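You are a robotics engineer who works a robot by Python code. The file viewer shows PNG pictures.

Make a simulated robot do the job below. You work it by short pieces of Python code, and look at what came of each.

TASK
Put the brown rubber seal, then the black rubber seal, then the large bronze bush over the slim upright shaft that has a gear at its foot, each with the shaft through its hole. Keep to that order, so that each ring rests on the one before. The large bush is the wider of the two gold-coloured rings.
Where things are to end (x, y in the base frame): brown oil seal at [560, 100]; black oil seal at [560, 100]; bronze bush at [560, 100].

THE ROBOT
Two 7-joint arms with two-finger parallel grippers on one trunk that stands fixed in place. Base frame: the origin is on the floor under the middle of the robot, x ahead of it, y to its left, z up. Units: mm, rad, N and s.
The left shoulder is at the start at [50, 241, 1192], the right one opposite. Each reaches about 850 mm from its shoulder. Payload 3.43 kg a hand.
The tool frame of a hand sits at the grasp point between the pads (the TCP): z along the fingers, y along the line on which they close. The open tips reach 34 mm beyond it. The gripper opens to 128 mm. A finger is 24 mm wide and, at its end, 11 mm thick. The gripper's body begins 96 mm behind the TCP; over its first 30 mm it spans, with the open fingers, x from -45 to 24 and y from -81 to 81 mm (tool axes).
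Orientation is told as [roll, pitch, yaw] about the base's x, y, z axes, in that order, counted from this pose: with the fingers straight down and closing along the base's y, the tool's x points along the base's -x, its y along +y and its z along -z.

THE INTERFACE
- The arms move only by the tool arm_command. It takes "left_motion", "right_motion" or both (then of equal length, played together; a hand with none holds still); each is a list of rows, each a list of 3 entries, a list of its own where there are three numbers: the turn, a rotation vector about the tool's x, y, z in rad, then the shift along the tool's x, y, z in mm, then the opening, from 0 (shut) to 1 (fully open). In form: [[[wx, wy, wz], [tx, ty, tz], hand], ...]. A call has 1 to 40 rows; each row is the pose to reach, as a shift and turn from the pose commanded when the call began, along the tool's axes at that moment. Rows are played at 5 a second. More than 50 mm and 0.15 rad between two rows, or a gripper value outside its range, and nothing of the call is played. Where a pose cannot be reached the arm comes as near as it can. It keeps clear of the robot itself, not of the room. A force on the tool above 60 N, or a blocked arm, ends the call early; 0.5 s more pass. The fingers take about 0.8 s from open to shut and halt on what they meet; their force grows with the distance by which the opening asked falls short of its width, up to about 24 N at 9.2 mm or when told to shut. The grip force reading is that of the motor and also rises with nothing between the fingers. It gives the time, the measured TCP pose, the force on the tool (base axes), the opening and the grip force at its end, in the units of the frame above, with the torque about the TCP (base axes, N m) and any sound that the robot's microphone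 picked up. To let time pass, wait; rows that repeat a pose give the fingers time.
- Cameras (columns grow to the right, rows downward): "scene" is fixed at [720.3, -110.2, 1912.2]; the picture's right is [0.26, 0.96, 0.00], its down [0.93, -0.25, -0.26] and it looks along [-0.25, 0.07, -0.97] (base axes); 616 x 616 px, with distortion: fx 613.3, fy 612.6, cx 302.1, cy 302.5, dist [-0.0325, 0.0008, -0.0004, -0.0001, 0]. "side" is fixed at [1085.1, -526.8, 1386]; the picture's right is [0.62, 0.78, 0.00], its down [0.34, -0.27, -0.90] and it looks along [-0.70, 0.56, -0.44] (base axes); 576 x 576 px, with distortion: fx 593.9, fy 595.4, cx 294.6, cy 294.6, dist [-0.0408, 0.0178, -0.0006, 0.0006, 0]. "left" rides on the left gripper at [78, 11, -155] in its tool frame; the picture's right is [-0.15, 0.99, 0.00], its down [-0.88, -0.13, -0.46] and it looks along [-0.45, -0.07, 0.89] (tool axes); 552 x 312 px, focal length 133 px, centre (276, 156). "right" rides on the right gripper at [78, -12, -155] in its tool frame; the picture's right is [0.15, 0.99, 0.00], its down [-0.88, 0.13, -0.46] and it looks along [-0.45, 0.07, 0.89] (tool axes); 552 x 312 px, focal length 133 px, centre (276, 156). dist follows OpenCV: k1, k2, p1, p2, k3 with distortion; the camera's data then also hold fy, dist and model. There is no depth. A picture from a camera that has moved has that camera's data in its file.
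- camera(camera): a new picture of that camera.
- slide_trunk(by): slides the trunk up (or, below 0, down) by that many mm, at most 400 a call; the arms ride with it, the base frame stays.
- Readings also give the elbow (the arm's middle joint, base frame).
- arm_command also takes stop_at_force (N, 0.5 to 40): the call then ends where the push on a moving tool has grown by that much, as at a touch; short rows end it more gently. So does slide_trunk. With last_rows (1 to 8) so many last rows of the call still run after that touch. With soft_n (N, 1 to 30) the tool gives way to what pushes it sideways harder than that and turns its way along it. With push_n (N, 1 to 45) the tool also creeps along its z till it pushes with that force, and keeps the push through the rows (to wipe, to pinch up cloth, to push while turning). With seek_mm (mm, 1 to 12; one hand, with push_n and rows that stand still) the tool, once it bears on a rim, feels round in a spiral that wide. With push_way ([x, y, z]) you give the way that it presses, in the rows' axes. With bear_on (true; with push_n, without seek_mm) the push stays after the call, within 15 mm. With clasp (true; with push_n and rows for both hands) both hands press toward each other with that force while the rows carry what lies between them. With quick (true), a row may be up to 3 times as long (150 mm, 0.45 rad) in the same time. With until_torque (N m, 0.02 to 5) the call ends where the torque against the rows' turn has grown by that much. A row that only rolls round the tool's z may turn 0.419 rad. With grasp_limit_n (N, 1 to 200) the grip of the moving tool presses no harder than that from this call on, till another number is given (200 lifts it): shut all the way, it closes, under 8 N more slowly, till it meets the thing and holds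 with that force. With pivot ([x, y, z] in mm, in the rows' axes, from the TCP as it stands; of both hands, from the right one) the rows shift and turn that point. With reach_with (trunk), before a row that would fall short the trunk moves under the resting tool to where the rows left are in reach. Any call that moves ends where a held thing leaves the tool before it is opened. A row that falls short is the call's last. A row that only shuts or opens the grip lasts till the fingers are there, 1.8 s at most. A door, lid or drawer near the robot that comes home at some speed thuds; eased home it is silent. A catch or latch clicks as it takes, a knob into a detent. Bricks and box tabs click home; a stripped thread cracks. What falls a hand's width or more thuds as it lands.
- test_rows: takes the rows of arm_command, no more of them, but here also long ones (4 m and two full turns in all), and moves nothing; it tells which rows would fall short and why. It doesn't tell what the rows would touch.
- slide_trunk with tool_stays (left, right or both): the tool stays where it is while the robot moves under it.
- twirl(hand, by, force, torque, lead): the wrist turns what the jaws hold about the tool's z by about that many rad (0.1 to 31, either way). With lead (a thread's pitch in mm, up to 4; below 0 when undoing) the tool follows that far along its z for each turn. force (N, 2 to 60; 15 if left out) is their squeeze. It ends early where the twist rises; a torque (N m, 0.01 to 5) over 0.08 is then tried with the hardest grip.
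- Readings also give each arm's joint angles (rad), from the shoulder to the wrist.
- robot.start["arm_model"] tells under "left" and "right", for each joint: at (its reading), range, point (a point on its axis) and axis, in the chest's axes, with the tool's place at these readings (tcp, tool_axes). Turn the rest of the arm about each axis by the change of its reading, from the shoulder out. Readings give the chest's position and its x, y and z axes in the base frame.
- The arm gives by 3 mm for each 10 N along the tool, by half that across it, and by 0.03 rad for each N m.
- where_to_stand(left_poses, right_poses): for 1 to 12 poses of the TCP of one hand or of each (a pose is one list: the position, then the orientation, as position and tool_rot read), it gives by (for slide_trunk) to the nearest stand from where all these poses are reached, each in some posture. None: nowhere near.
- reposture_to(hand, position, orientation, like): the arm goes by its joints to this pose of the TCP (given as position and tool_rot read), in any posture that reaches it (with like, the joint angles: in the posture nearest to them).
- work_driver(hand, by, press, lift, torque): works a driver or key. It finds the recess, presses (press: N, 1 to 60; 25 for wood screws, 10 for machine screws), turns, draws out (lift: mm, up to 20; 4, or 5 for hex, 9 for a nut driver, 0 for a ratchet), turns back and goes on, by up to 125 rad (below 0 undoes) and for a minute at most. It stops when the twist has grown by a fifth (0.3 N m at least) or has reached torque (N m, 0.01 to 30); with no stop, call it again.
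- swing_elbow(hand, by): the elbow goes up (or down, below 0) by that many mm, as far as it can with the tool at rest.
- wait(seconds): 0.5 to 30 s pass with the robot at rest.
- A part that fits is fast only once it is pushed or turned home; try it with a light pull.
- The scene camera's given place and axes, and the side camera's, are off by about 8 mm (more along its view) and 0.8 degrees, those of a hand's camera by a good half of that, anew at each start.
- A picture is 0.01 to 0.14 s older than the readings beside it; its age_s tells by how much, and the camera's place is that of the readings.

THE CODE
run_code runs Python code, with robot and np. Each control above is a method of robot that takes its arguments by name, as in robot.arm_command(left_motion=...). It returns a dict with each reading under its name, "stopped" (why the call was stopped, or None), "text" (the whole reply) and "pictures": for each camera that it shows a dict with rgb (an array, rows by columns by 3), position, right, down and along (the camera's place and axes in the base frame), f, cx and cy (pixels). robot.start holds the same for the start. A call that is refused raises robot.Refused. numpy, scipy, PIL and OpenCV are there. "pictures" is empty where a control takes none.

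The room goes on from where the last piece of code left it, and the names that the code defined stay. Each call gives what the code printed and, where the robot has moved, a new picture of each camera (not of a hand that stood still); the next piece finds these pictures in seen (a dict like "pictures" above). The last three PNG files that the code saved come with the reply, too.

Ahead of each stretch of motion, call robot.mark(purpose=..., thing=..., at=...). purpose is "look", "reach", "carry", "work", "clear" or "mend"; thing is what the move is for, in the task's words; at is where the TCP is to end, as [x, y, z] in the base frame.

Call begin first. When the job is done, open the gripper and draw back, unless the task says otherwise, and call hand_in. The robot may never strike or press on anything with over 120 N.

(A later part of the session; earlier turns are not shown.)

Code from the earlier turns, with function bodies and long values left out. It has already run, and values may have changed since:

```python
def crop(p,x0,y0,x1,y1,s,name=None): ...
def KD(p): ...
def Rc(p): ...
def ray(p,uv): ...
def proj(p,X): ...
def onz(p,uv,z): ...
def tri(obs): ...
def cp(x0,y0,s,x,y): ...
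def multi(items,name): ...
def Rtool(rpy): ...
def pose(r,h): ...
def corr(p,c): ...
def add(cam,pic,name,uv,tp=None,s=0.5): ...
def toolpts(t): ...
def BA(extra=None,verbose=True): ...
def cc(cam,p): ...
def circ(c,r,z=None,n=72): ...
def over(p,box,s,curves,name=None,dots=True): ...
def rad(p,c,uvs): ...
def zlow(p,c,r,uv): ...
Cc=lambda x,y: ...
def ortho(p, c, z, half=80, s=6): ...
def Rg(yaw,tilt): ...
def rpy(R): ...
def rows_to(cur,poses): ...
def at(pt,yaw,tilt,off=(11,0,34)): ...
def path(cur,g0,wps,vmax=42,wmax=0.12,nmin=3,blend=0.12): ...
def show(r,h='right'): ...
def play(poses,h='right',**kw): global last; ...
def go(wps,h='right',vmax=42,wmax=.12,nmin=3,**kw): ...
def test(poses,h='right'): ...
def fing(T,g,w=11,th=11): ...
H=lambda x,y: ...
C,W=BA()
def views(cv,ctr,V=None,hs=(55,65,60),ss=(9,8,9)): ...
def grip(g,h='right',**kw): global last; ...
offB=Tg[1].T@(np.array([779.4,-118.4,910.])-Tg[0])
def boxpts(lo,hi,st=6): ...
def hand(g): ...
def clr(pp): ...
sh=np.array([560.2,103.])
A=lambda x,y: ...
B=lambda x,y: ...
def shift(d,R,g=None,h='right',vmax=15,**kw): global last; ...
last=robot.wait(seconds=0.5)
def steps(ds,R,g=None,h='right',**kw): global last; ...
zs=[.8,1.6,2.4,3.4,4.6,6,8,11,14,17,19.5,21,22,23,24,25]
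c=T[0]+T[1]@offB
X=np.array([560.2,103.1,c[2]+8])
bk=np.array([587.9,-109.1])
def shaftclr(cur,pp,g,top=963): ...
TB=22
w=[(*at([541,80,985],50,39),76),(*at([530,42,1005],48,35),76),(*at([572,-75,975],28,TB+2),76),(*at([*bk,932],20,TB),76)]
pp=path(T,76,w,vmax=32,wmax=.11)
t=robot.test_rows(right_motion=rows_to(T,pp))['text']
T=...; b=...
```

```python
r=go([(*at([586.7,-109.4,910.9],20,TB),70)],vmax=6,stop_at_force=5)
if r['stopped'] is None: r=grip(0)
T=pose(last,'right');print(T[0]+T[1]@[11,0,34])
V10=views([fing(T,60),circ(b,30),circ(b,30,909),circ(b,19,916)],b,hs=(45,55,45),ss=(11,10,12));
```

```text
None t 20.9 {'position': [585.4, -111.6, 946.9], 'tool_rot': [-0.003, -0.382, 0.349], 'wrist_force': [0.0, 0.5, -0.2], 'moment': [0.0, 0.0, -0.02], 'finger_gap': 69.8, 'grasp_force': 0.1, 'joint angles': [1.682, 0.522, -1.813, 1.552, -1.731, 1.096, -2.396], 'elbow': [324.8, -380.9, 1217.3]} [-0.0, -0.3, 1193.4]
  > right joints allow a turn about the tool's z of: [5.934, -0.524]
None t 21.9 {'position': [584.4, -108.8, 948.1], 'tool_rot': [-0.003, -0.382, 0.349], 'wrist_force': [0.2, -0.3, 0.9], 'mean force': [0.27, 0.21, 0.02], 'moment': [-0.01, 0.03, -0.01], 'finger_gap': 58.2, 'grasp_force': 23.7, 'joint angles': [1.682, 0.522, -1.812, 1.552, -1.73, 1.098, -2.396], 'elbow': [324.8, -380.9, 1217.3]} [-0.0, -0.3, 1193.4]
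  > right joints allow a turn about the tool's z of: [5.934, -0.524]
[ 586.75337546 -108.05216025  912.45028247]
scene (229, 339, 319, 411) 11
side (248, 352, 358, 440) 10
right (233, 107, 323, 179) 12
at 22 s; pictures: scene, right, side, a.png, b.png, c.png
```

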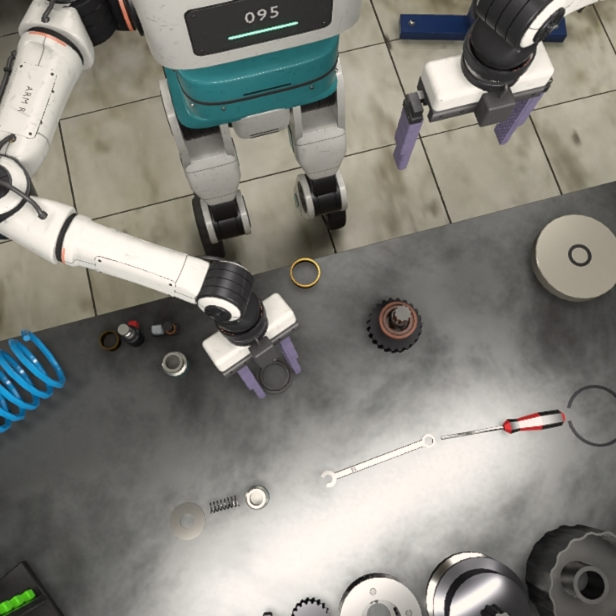

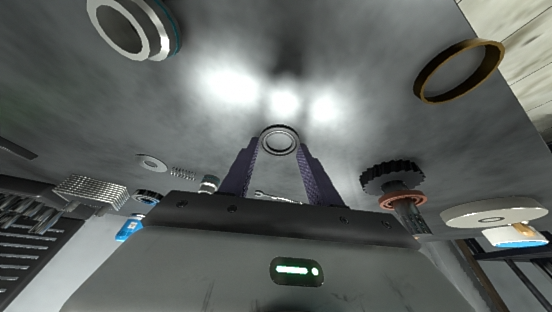

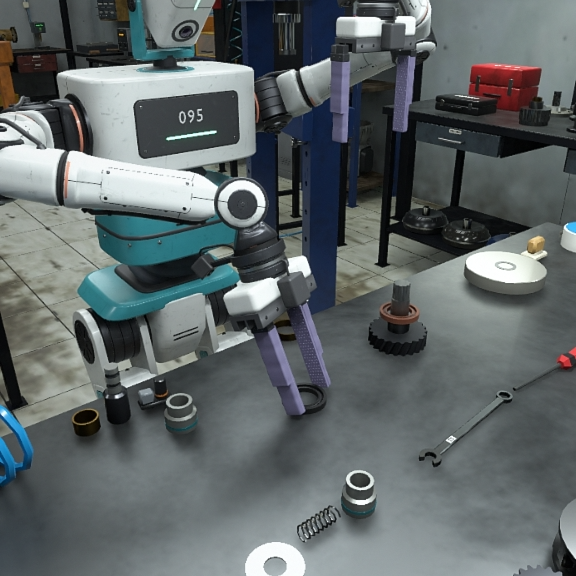

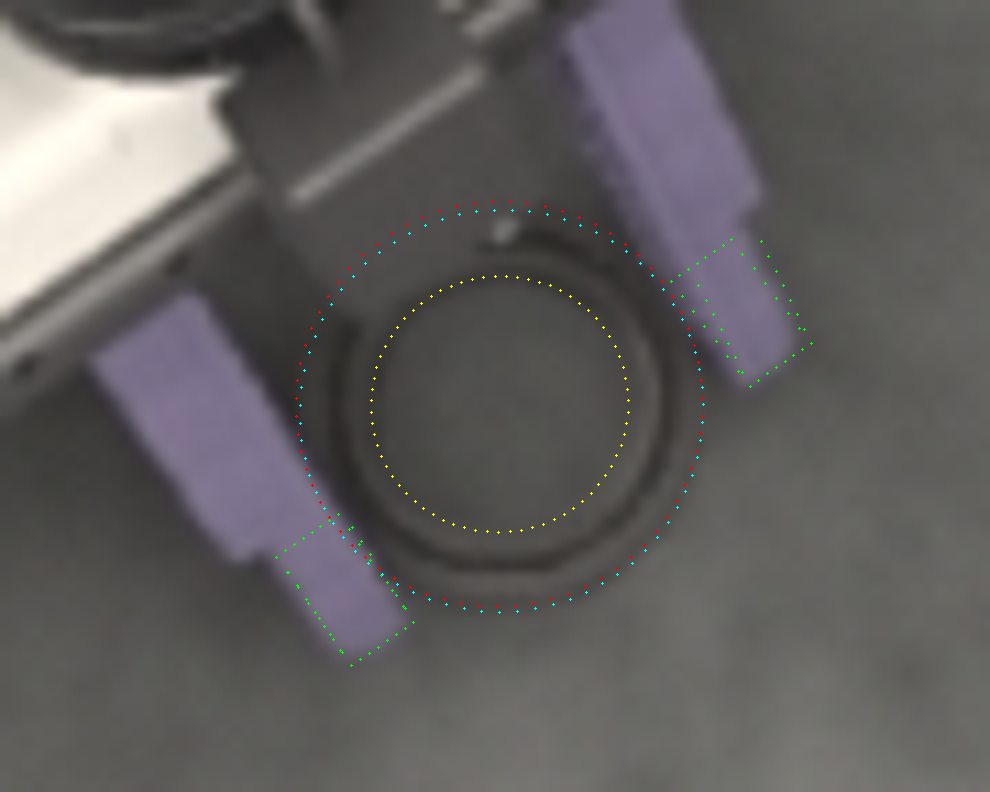

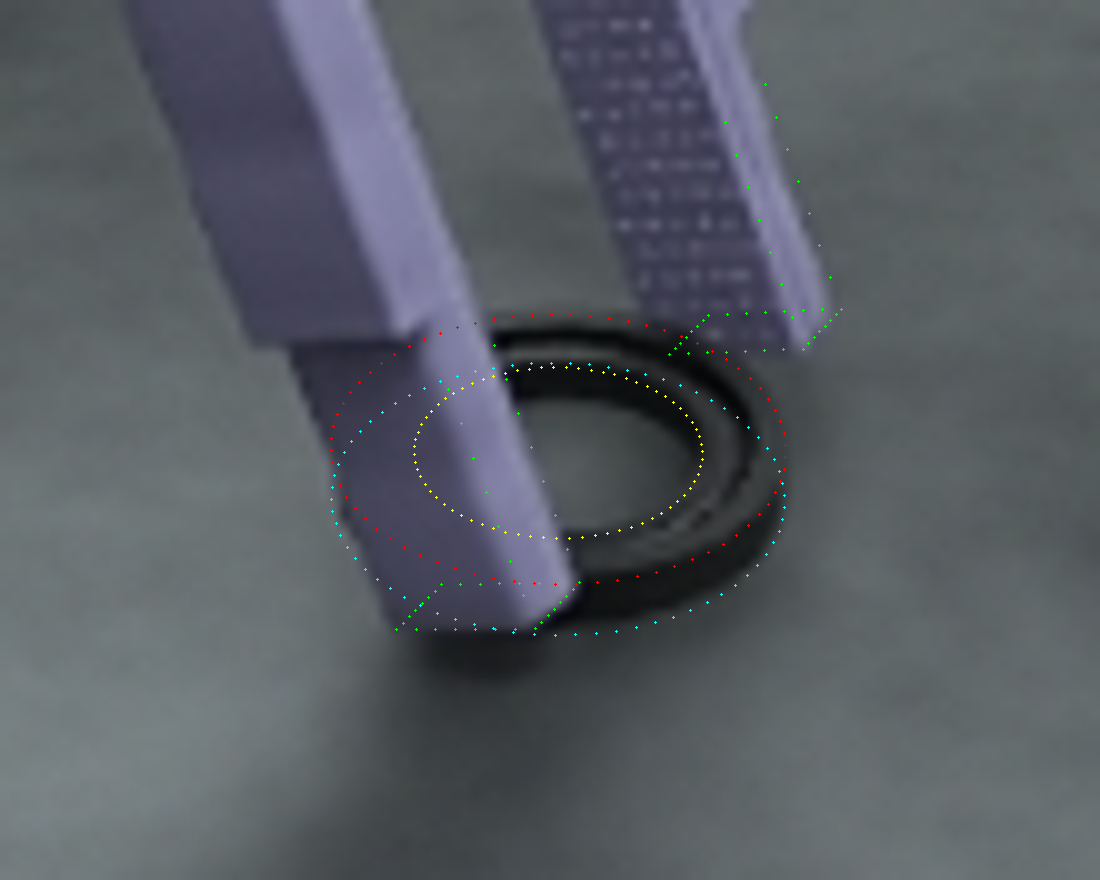

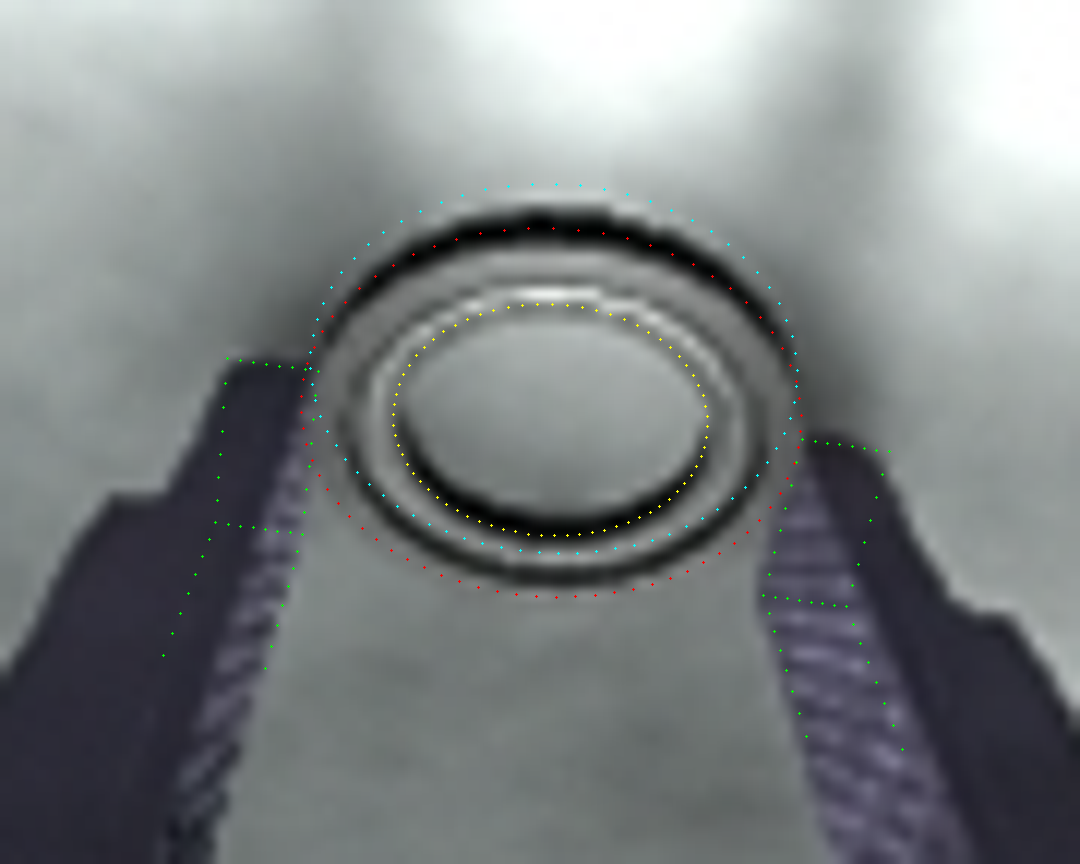

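```python
last=dict(last);last['right_position']=[584.8,-110.2,947.2];last['right_tool_rot']=[-.001,-.383,.349]
Tg=pose(last,'right')
offK=Tg[1].T@(np.array([587.9,-109.1,910.])-Tg[0]);print(offK);offK[1]=0
w=[(*at([586,-100,955],22,TB,offK),0),(*at([574,0,1022],38,TB,offK),0),(*at([564,70,1034],48,TB,offK),0),(*at([*sh,1021],50,TB,offK),0)]
pp=path(Tg,0,w,vmax=30,wmax=.1);print(clr(pp),shaftclr(Tg,pp,60));print([np.round(p+R@offK) for p,R,g in pp])
t=robot.test_rows(right_motion=rows_to(Tg,pp+[(*at([*sh,960],50,TB,offK),0)]))['text'];print(t)
if t.startswith('every') and min(clr(pp))>25:
    robot.mark(purpose='carry',thing='black rubber seal',at=list(map(float,at([*sh,963],50,TB,offK)[0])))
    play(pp)
    T=pose(last,'right');c=T[0]+T[1]@offK;print(c)
    X=np.array([*sh,1029.])
    V11=views([circ(X,30),circ(X,30,X[2]-8),circ(X,19,X[2]-1),circ(W['top'],12.5)],X-[0,0,25],hs=(45,55,45),ss=(11,10,12));
```

```text
[10.85086242  0.00935004 35.73399918]
[215, 203, 190, 173, 152, 131, 112, 94, 76, 59, 49, 45] [124, 121, 118, 110, 94, 71, 49, 33, 28, 23, 19, 19]
[array([ 588., -109.,  919.]), array([ 587., -104.,  941.]), array([585., -96., 963.]), array([583., -78., 982.]), array([580., -54., 999.]), array([ 577.,  -27., 1013.]), array([ 574.,   -0., 1022.]), array([ 570.,   26., 1028.]), array([ 566.,   54., 1033.]), array([ 563.,   80., 1032.]), array([ 561.,   96., 1025.]), array([ 560.,  103., 1021.])]
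every row is in reach
None t 24.8 {'position': [557.9, 101.7, 1057.3], 'tool_rot': [-0.001, -0.382, 0.869], 'wrist_force': [-0.6, 0.1, 0.1], 'moment': [-0.02, 0.01, -0.05], 'finger_gap': 58.2, 'grasp_force': 23.7, 'joint angles': [1.784, 0.017, -1.618, 1.141, -1.461, 1.253, -2.873], 'elbow': [352.7, -225.4, 1257.7]} [-0.1, -0.4, 1193.0]
  > right joints allow a turn about the tool's z of: [5.934, 0.0]
[ 560.0267925   104.16048029 1020.09673801]
scene (357, 278, 447, 350) 11
side (346, 242, 456, 330) 10
right (234, 96, 324, 168) 12
at 25 s; pictures: scene, right, side, a.png, b.png, c.png
```

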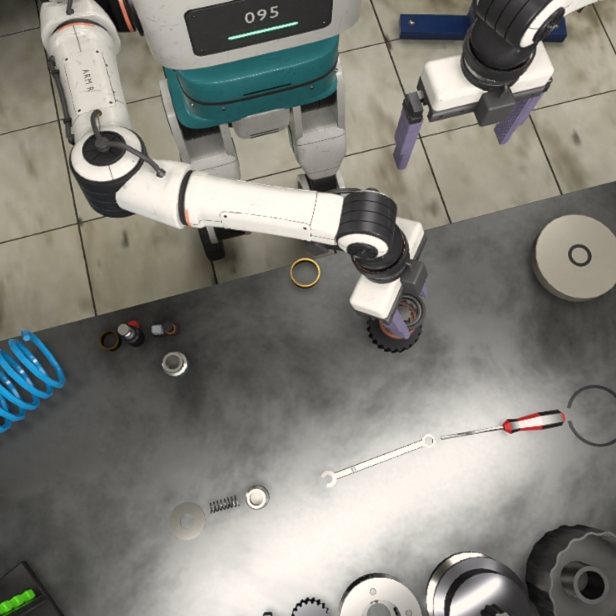

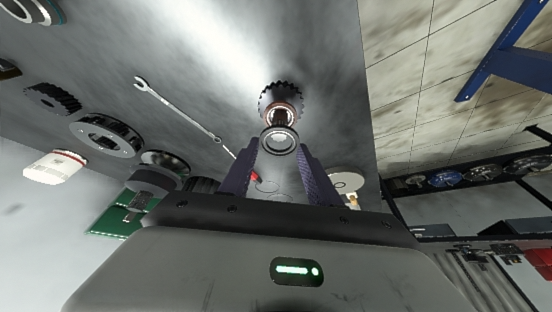

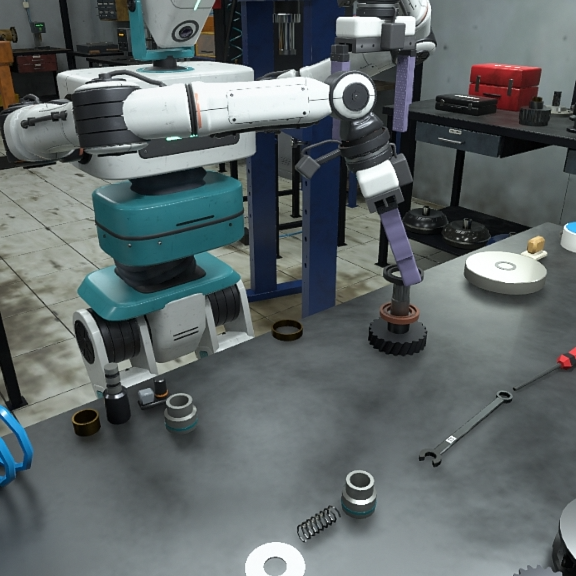

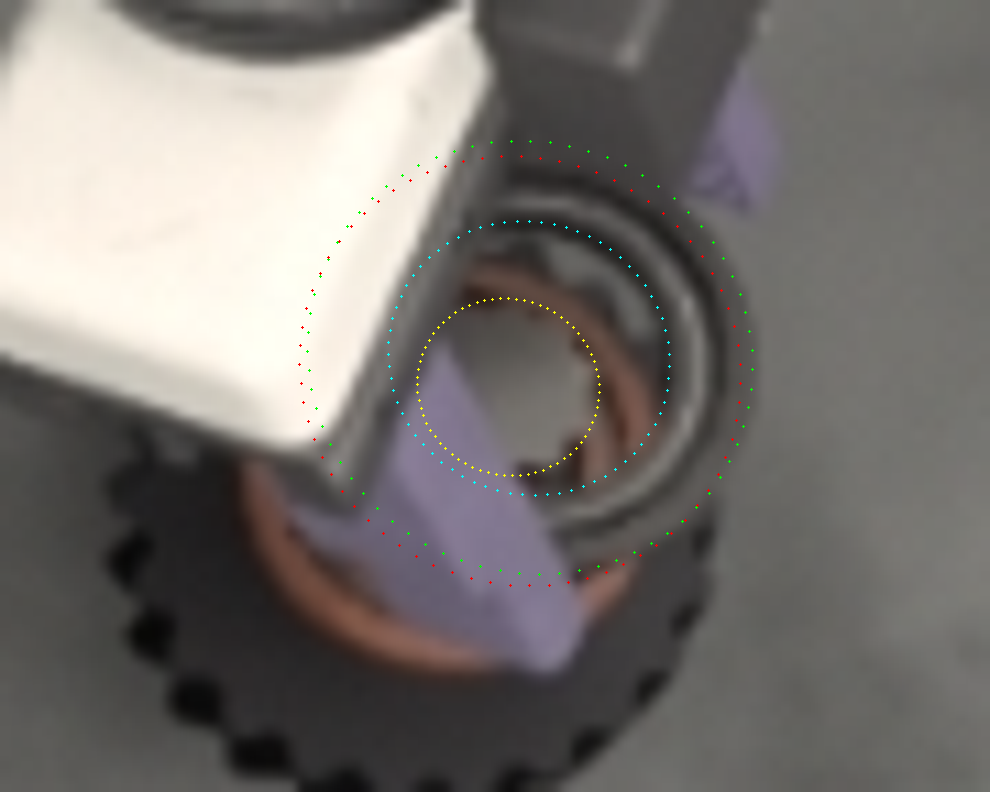

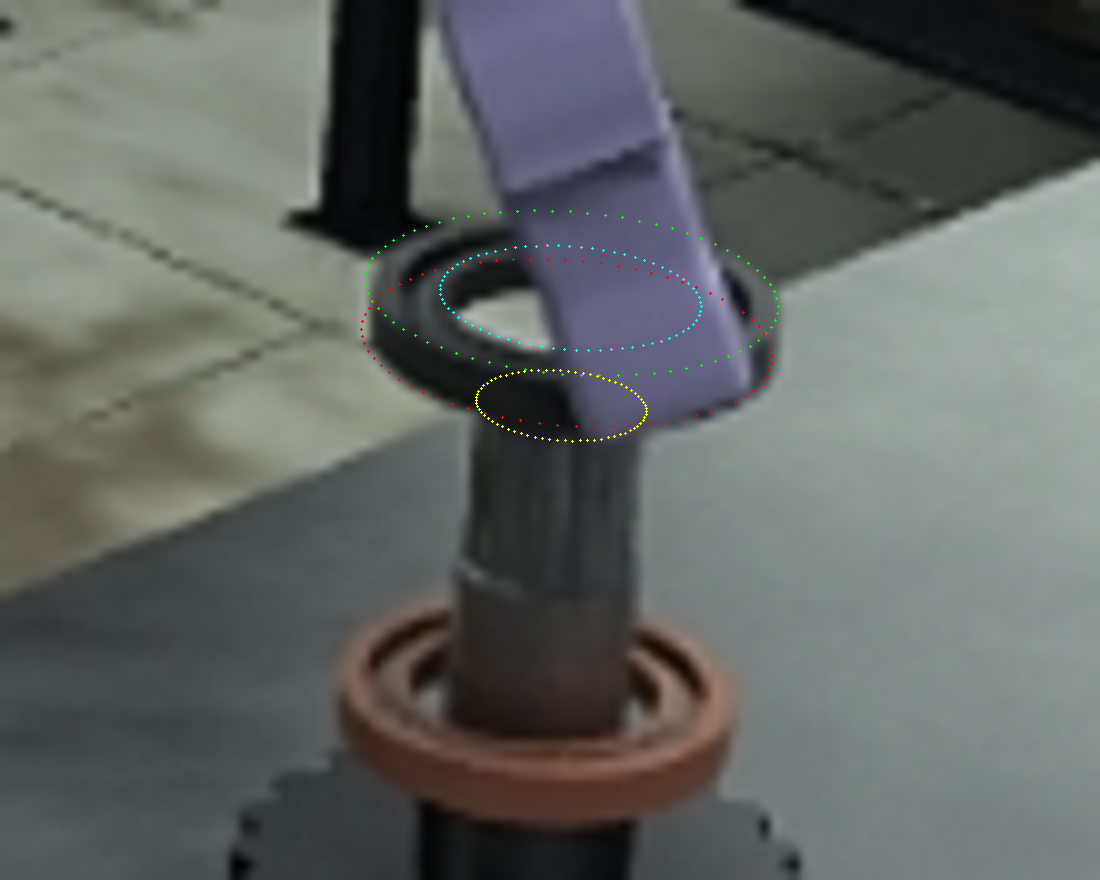

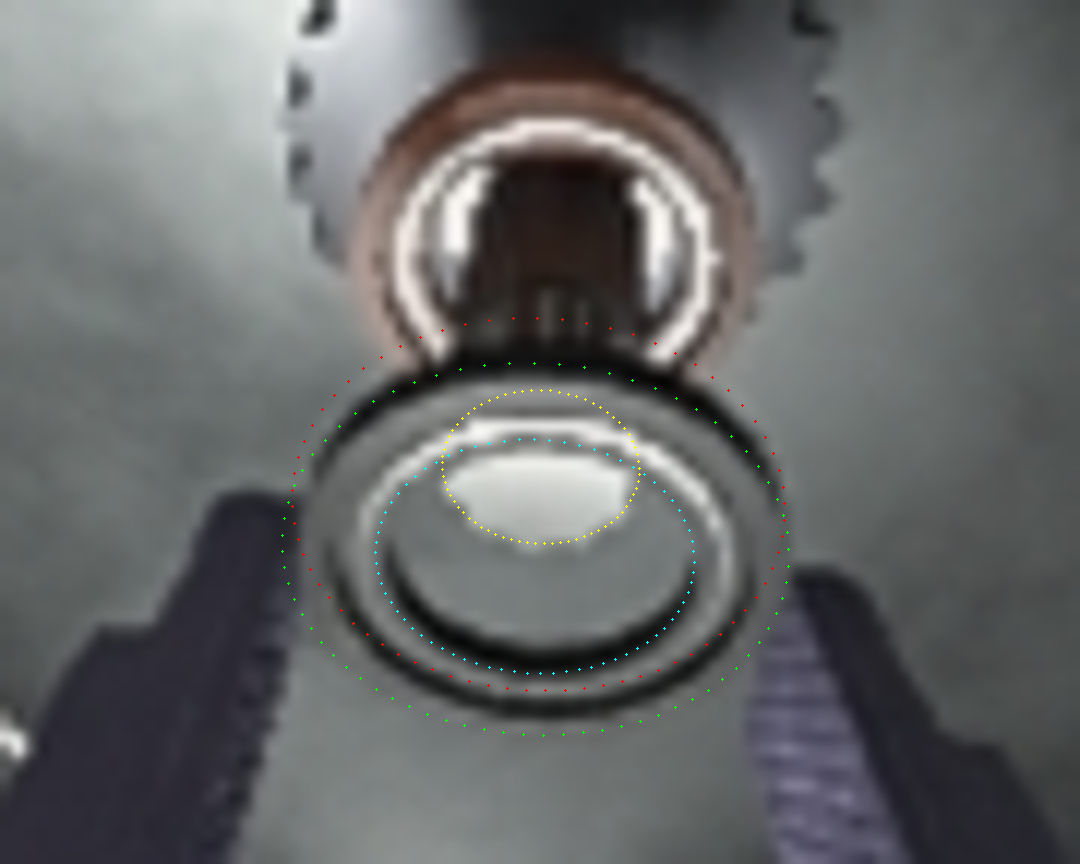

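```python
zs=list(np.arange(4,50,5.))+[52.5,55,56.5,57.5,58.3,59.1,59.9,60.7]
r=steps([[-.2,-.2,-z] for z in zs],Rg(50,TB),stop_at_force=3.5)
T=pose(last,'right');c=T[0]+T[1]@offK;print(c)
X=np.array([*sh,971.])
V12=views([circ(X,30),circ(X,30,963),circ(X,30,955)],X,hs=(45,55,45),ss=(11,10,12));
```

```text
stopped in row 15 (right hand): the force on the tool changed by as much as was asked; the commanded pose now lies on the row's line, as far along as the tool got t 28.3 {'position': [556.9, 99.8, 1000.7], 'tool_rot': [-0.001, -0.382, 0.869], 'wrist_force': [1.3, -0.8, 0.2], 'moment': [0.02, 0.01, 0.0], 'finger_gap': 58.3, 'grasp_force': 23.9, 'joint angles': [1.698, 0.031, -1.672, 1.183, -1.529, 1.164, -2.841], 'elbow': [358.1, -232.2, 1230.9]} [-0.0, -0.3, 1193.0]
  > right joints allow a turn about the tool's z of: [5.934, 0.0]
  > stopped in row 15 (right hand): the force on the tool changed by as much as was asked; the commanded pose now lies on the row's line, as far along as the tool got
[559.0267925  102.26048029 963.49673801]
scene (354, 282, 444, 354) 11
side (344, 262, 454, 350) 10
right (234, 107, 324, 179) 12
at 28 s; pictures: scene, right, side, a.png, b.png, c.png
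```

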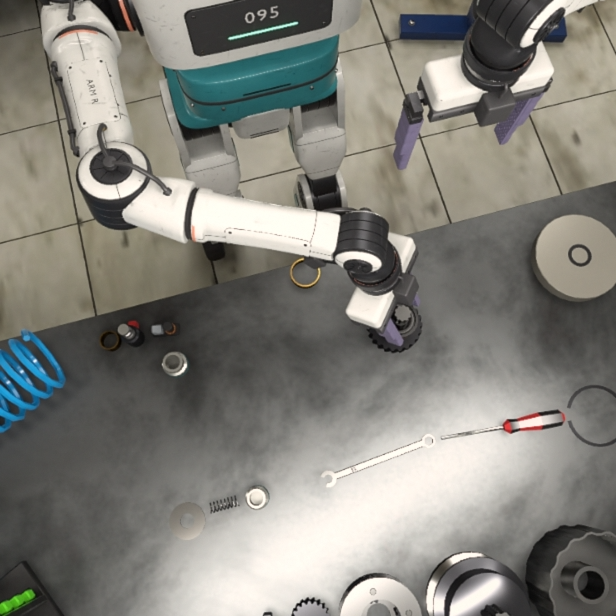

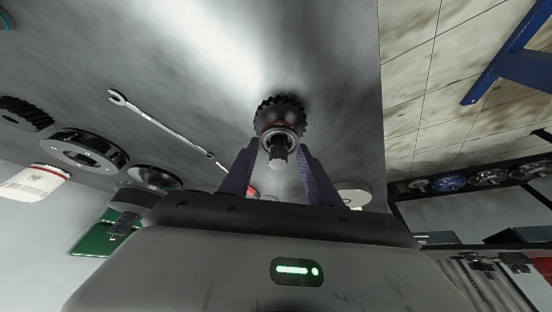

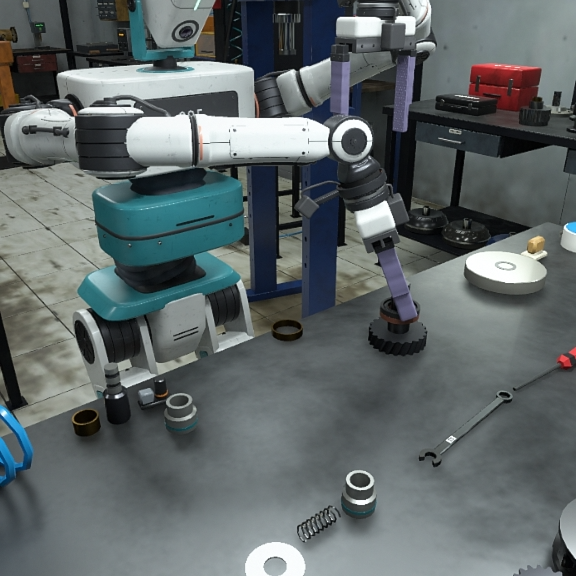

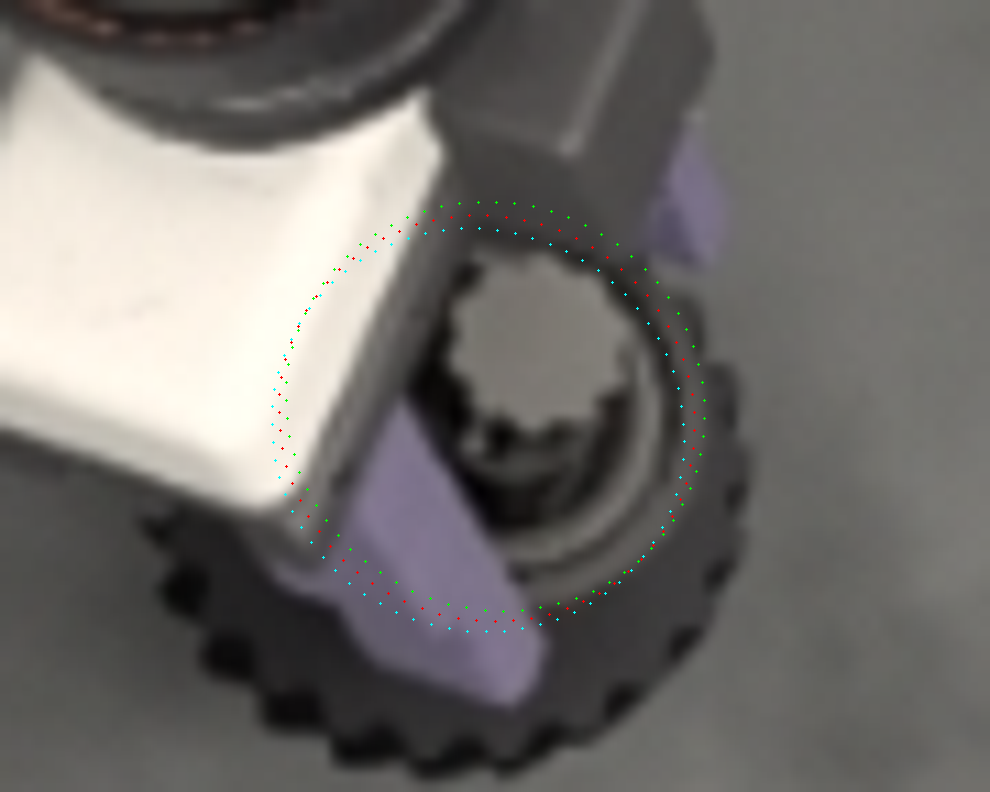

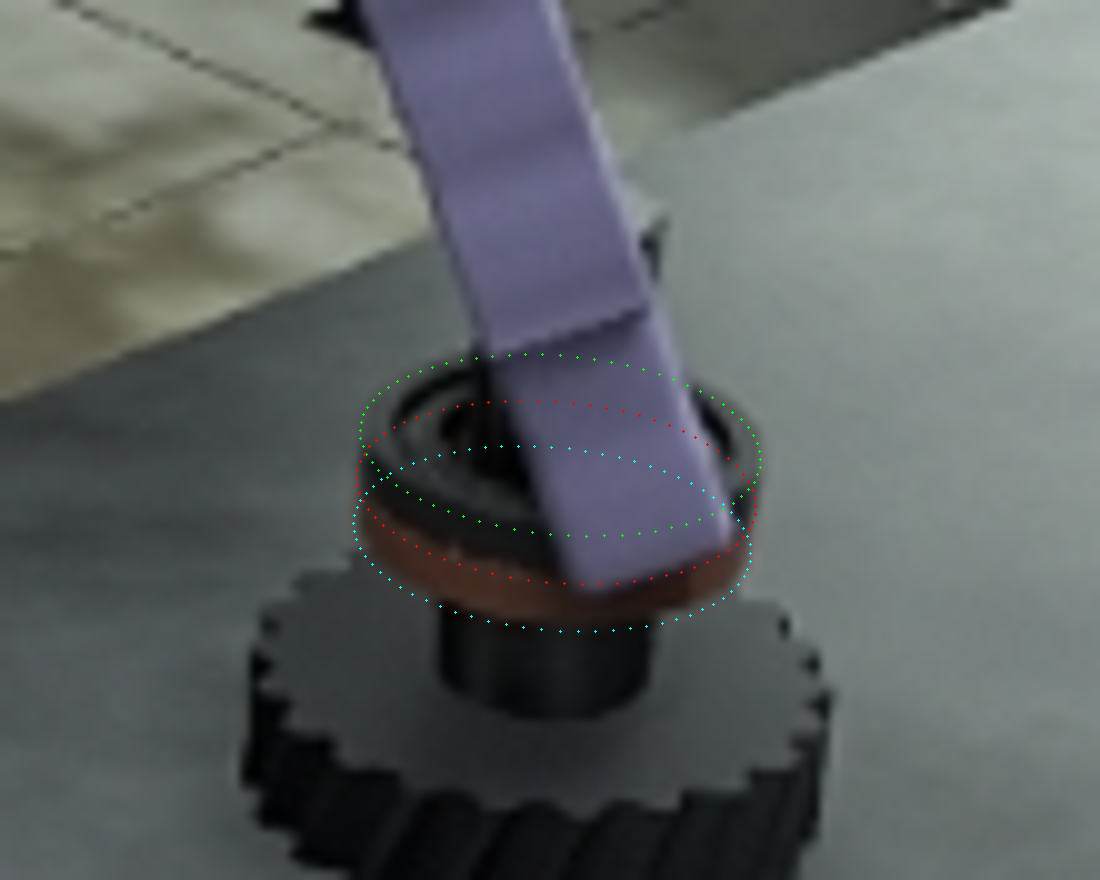

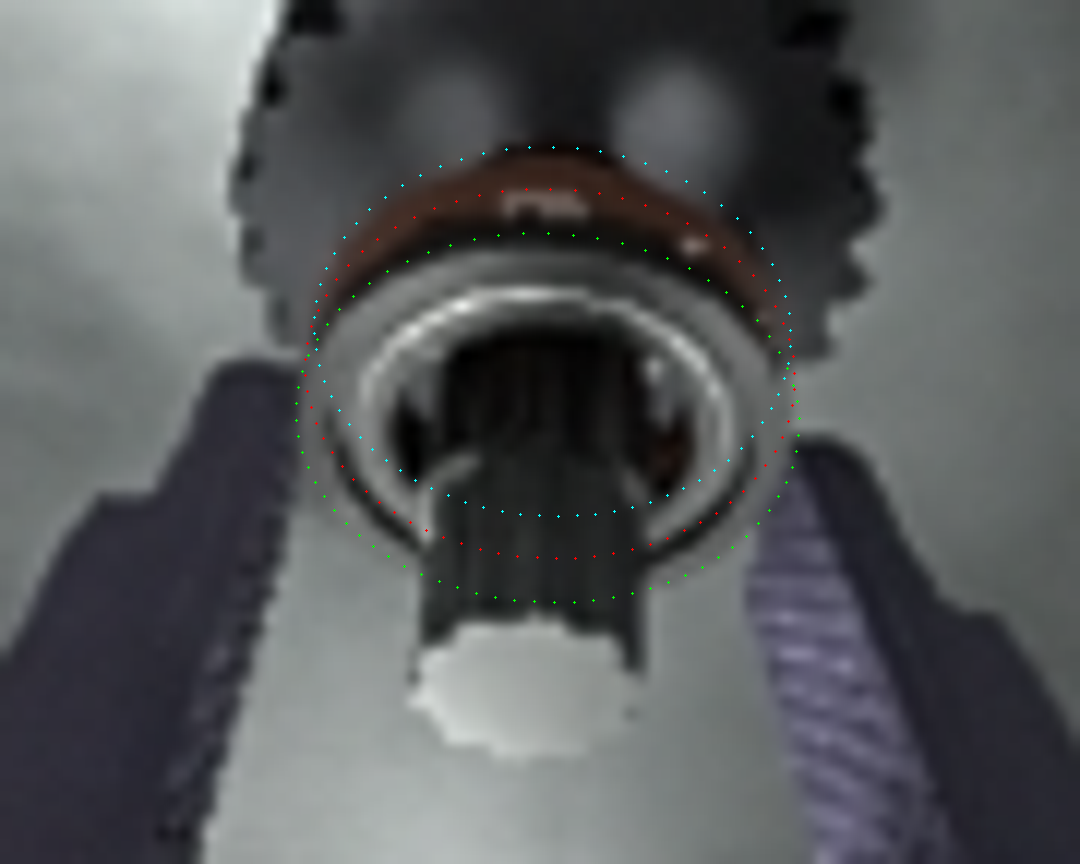

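```python
bu=np.array([433.7,-14.6])
w=[(*at([545,83,990],49,TB),76),(*at([505,40,990],40,TB),72),(*at([*bu,936],22,TB),68)]
pp=path(T,76,w,vmax=30,wmax=.1);print(clr(pp),shaftclr(T,pp,76,971))
more=[(*at([*bu,912],22,TB),68),(*at([470,15,1010],33,TB),50),(*at([*sh,1025],50,TB),50),(*at([*sh,970],50,TB),50)]
t=robot.test_rows(right_motion=rows_to(T,pp+more))['text'];print(t,clr(more))
if t.startswith('every') and min(shaftclr(T,pp,76,971))>=6 and min(clr(pp))>25:
    robot.mark(purpose='clear',thing='black rubber seal',at=list(map(float,last['right_position'])))
    grip(76)
    robot.mark(purpose='reach',thing='large bronze bush',at=list(map(float,at([*bu,912],22,TB)[0])))
    play(pp)
    T=pose(last,'right');print(T[0]+T[1]@[11,0,34])
    b=np.array([*bu,921.])
    V13=views([fing(T,68),circ(b,25),circ(b,25,909),circ(b,22)],b+[0,0,10],hs=(45,55,45),ss=(11,10,12));
```

```text
[65, 53, 47, 42, 47, 61, 78, 91, 97] [7, 9, 22, 29, 42, 58, 74, 85, 92]
every row is in reach [105, 48, 45, 70]
None t 29.1 {'position': [556.8, 99.9, 1000.6], 'tool_rot': [-0.001, -0.382, 0.869], 'wrist_force': [0.6, 0.4, -0.1], 'mean force': [0.02, 0.12, 0.1], 'moment': [0.01, 0.0, 0.01], 'finger_gap': 76.5, 'grasp_force': 0.1, 'joint angles': [1.698, 0.031, -1.672, 1.183, -1.529, 1.164, -2.841], 'elbow': [358.1, -232.2, 1230.9]} [-0.0, -0.3, 1193.0]
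  > right joints allow a turn about the tool's z of: [5.934, 0.0]
None t 31.3 {'position': [431.9, -16.1, 972.7], 'tool_rot': [-0.007, -0.386, 0.391], 'wrist_force': [-0.7, -0.1, -0.5], 'moment': [-0.02, 0.0, -0.03], 'finger_gap': 68.3, 'grasp_force': 0.1, 'joint angles': [1.794, 0.394, -1.799, 2.03, -1.827, 1.241, -1.829], 'elbow': [338.6, -342.6, 1253.5]} [-0.0, -0.4, 1193.0]
  > right joints allow a turn about the tool's z of: [5.236, -1.222]
[434.40331218 -15.32550017 937.06106654]
scene (260, 234, 350, 306) 11
side (232, 277, 342, 365) 10
right (235, 101, 325, 173) 12
at 31 s; pictures: scene, right, side, a.png, b.png, c.png
```

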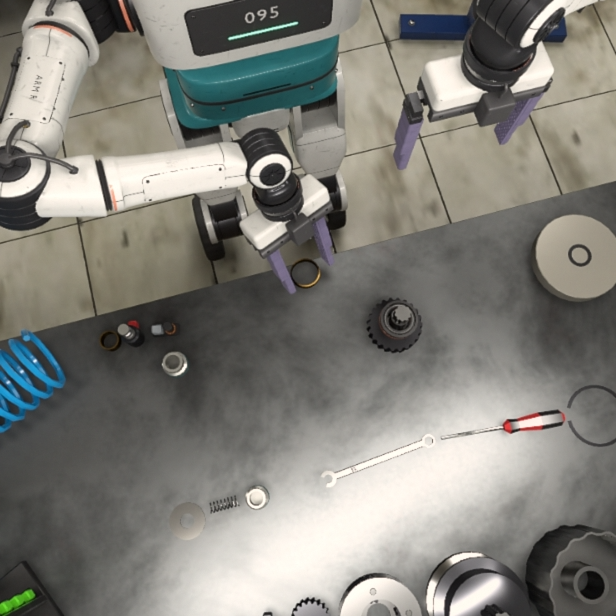

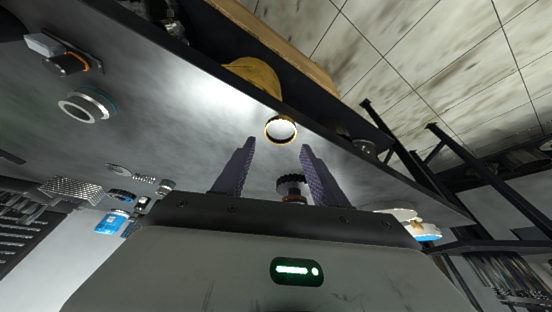

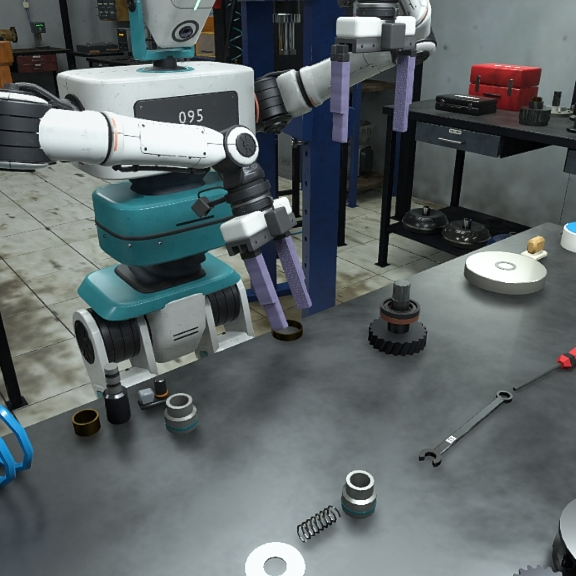

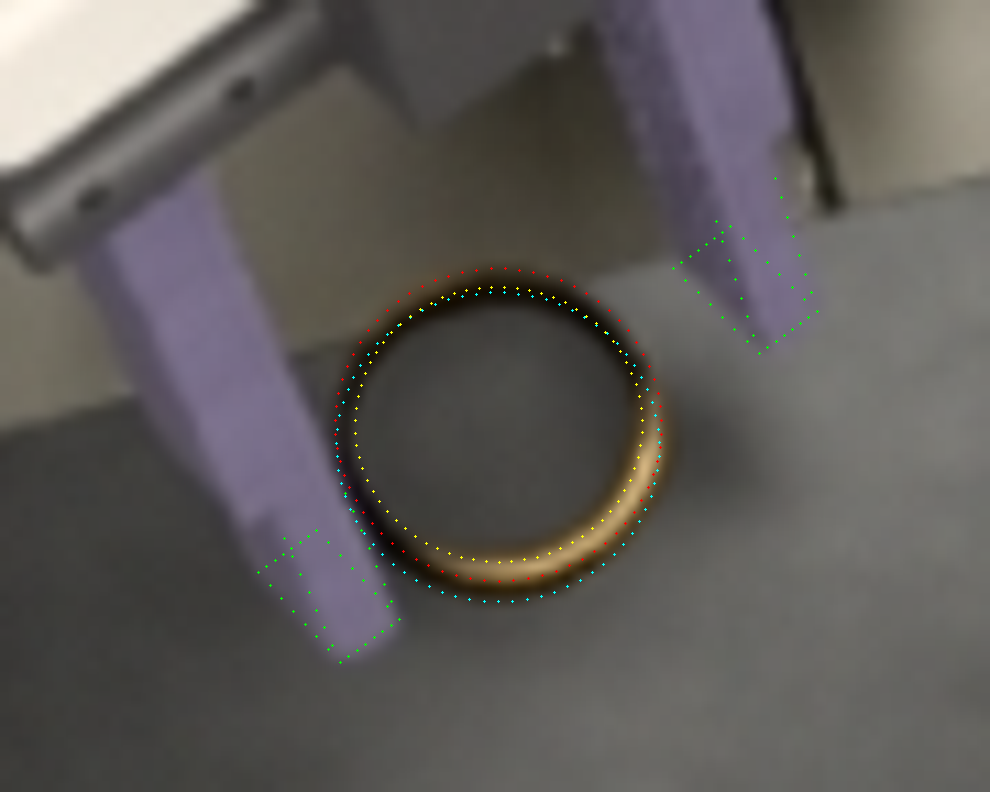

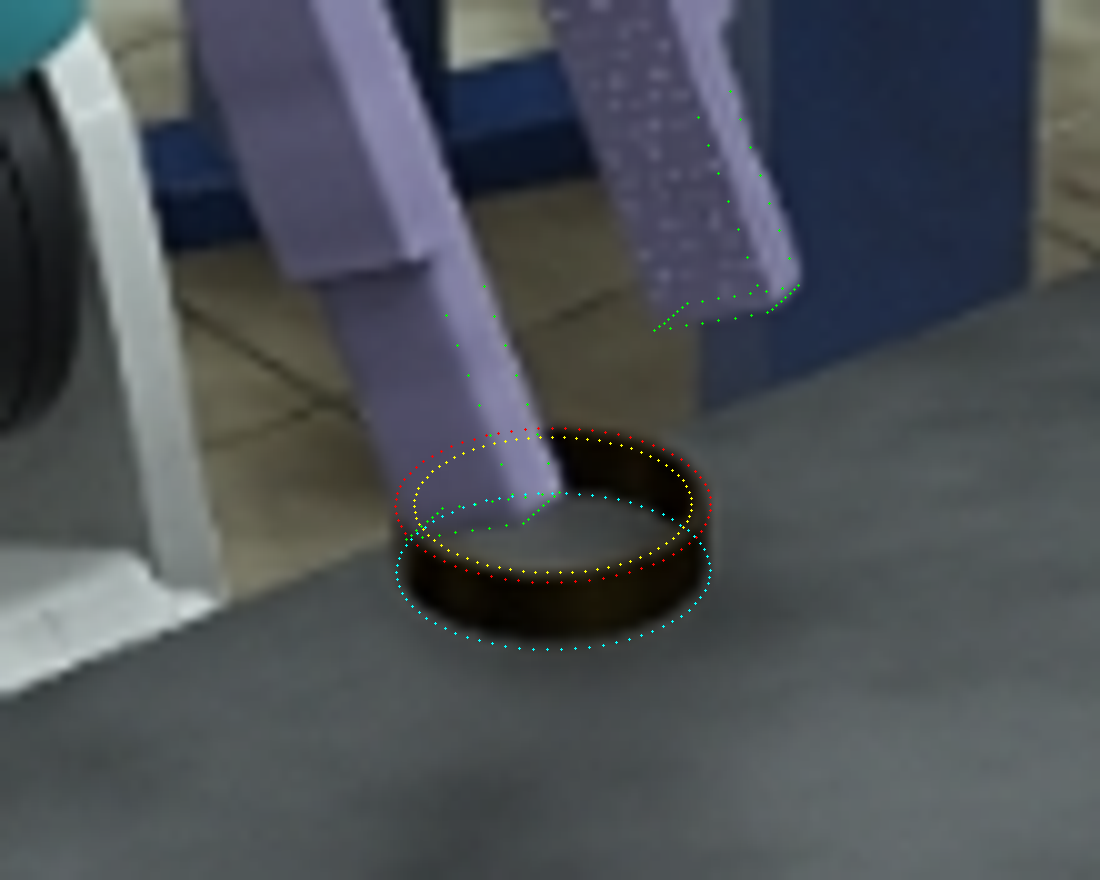

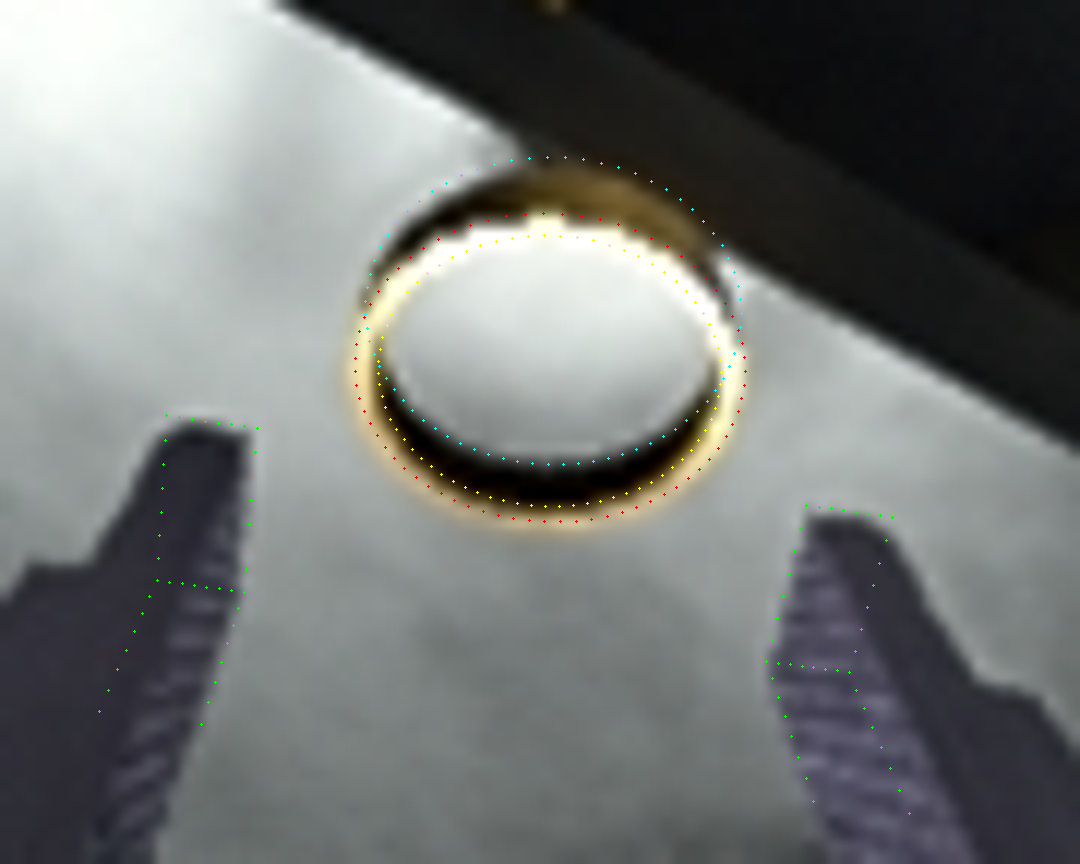

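```python
r=go([(*at([431.1,-15.4,912.6],22,TB),60)],vmax=6,stop_at_force=5);pa=np.array(r['right_position'])
if r['stopped'] is None: r=grip(0)
T=pose(last,'right');print(T[0]+T[1]@[11,0,34])
V14=views([fing(T,50),circ(b,25),circ(b,25,910),circ(b,22)],b,hs=(45,55,45),ss=(11,10,12));
```

```text
None t 33.1 {'position': [429.8, -14.4, 948.0], 'tool_rot': [0.005, -0.382, 0.38], 'wrist_force': [0.2, -0.6, 0.4], 'moment': [0.0, 0.0, -0.02], 'finger_gap': 61.5, 'grasp_force': 0.0, 'joint angles': [1.747, 0.389, -1.834, 2.033, -1.892, 1.213, -1.794], 'elbow': [340.5, -339.3, 1239.2]} [-0.0, -0.3, 1193.0]
  > right joints allow a turn about the tool's z of: [5.236, -1.222]
None t 34.2 {'position': [429.8, -14.3, 947.9], 'tool_rot': [0.007, -0.382, 0.382], 'wrist_force': [1.0, -0.2, 0.3], 'mean force': [0.08, -0.07, 0.16], 'moment': [0.01, 0.02, 0.0], 'finger_gap': 47.0, 'grasp_force': 23.9, 'joint angles': [1.747, 0.389, -1.834, 2.033, -1.892, 1.213, -1.794], 'elbow': [340.5, -339.3, 1239.2]} [-0.0, -0.3, 1193.0]
  > right joints allow a turn about the tool's z of: [5.236, -1.222]
[432.0004413  -13.15952343 912.25091346]
scene (260, 236, 350, 308) 11
side (232, 283, 342, 371) 10
right (233, 110, 323, 182) 12
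at 34 s; pictures: scene, right, side, a.png, b.png, c.png
```

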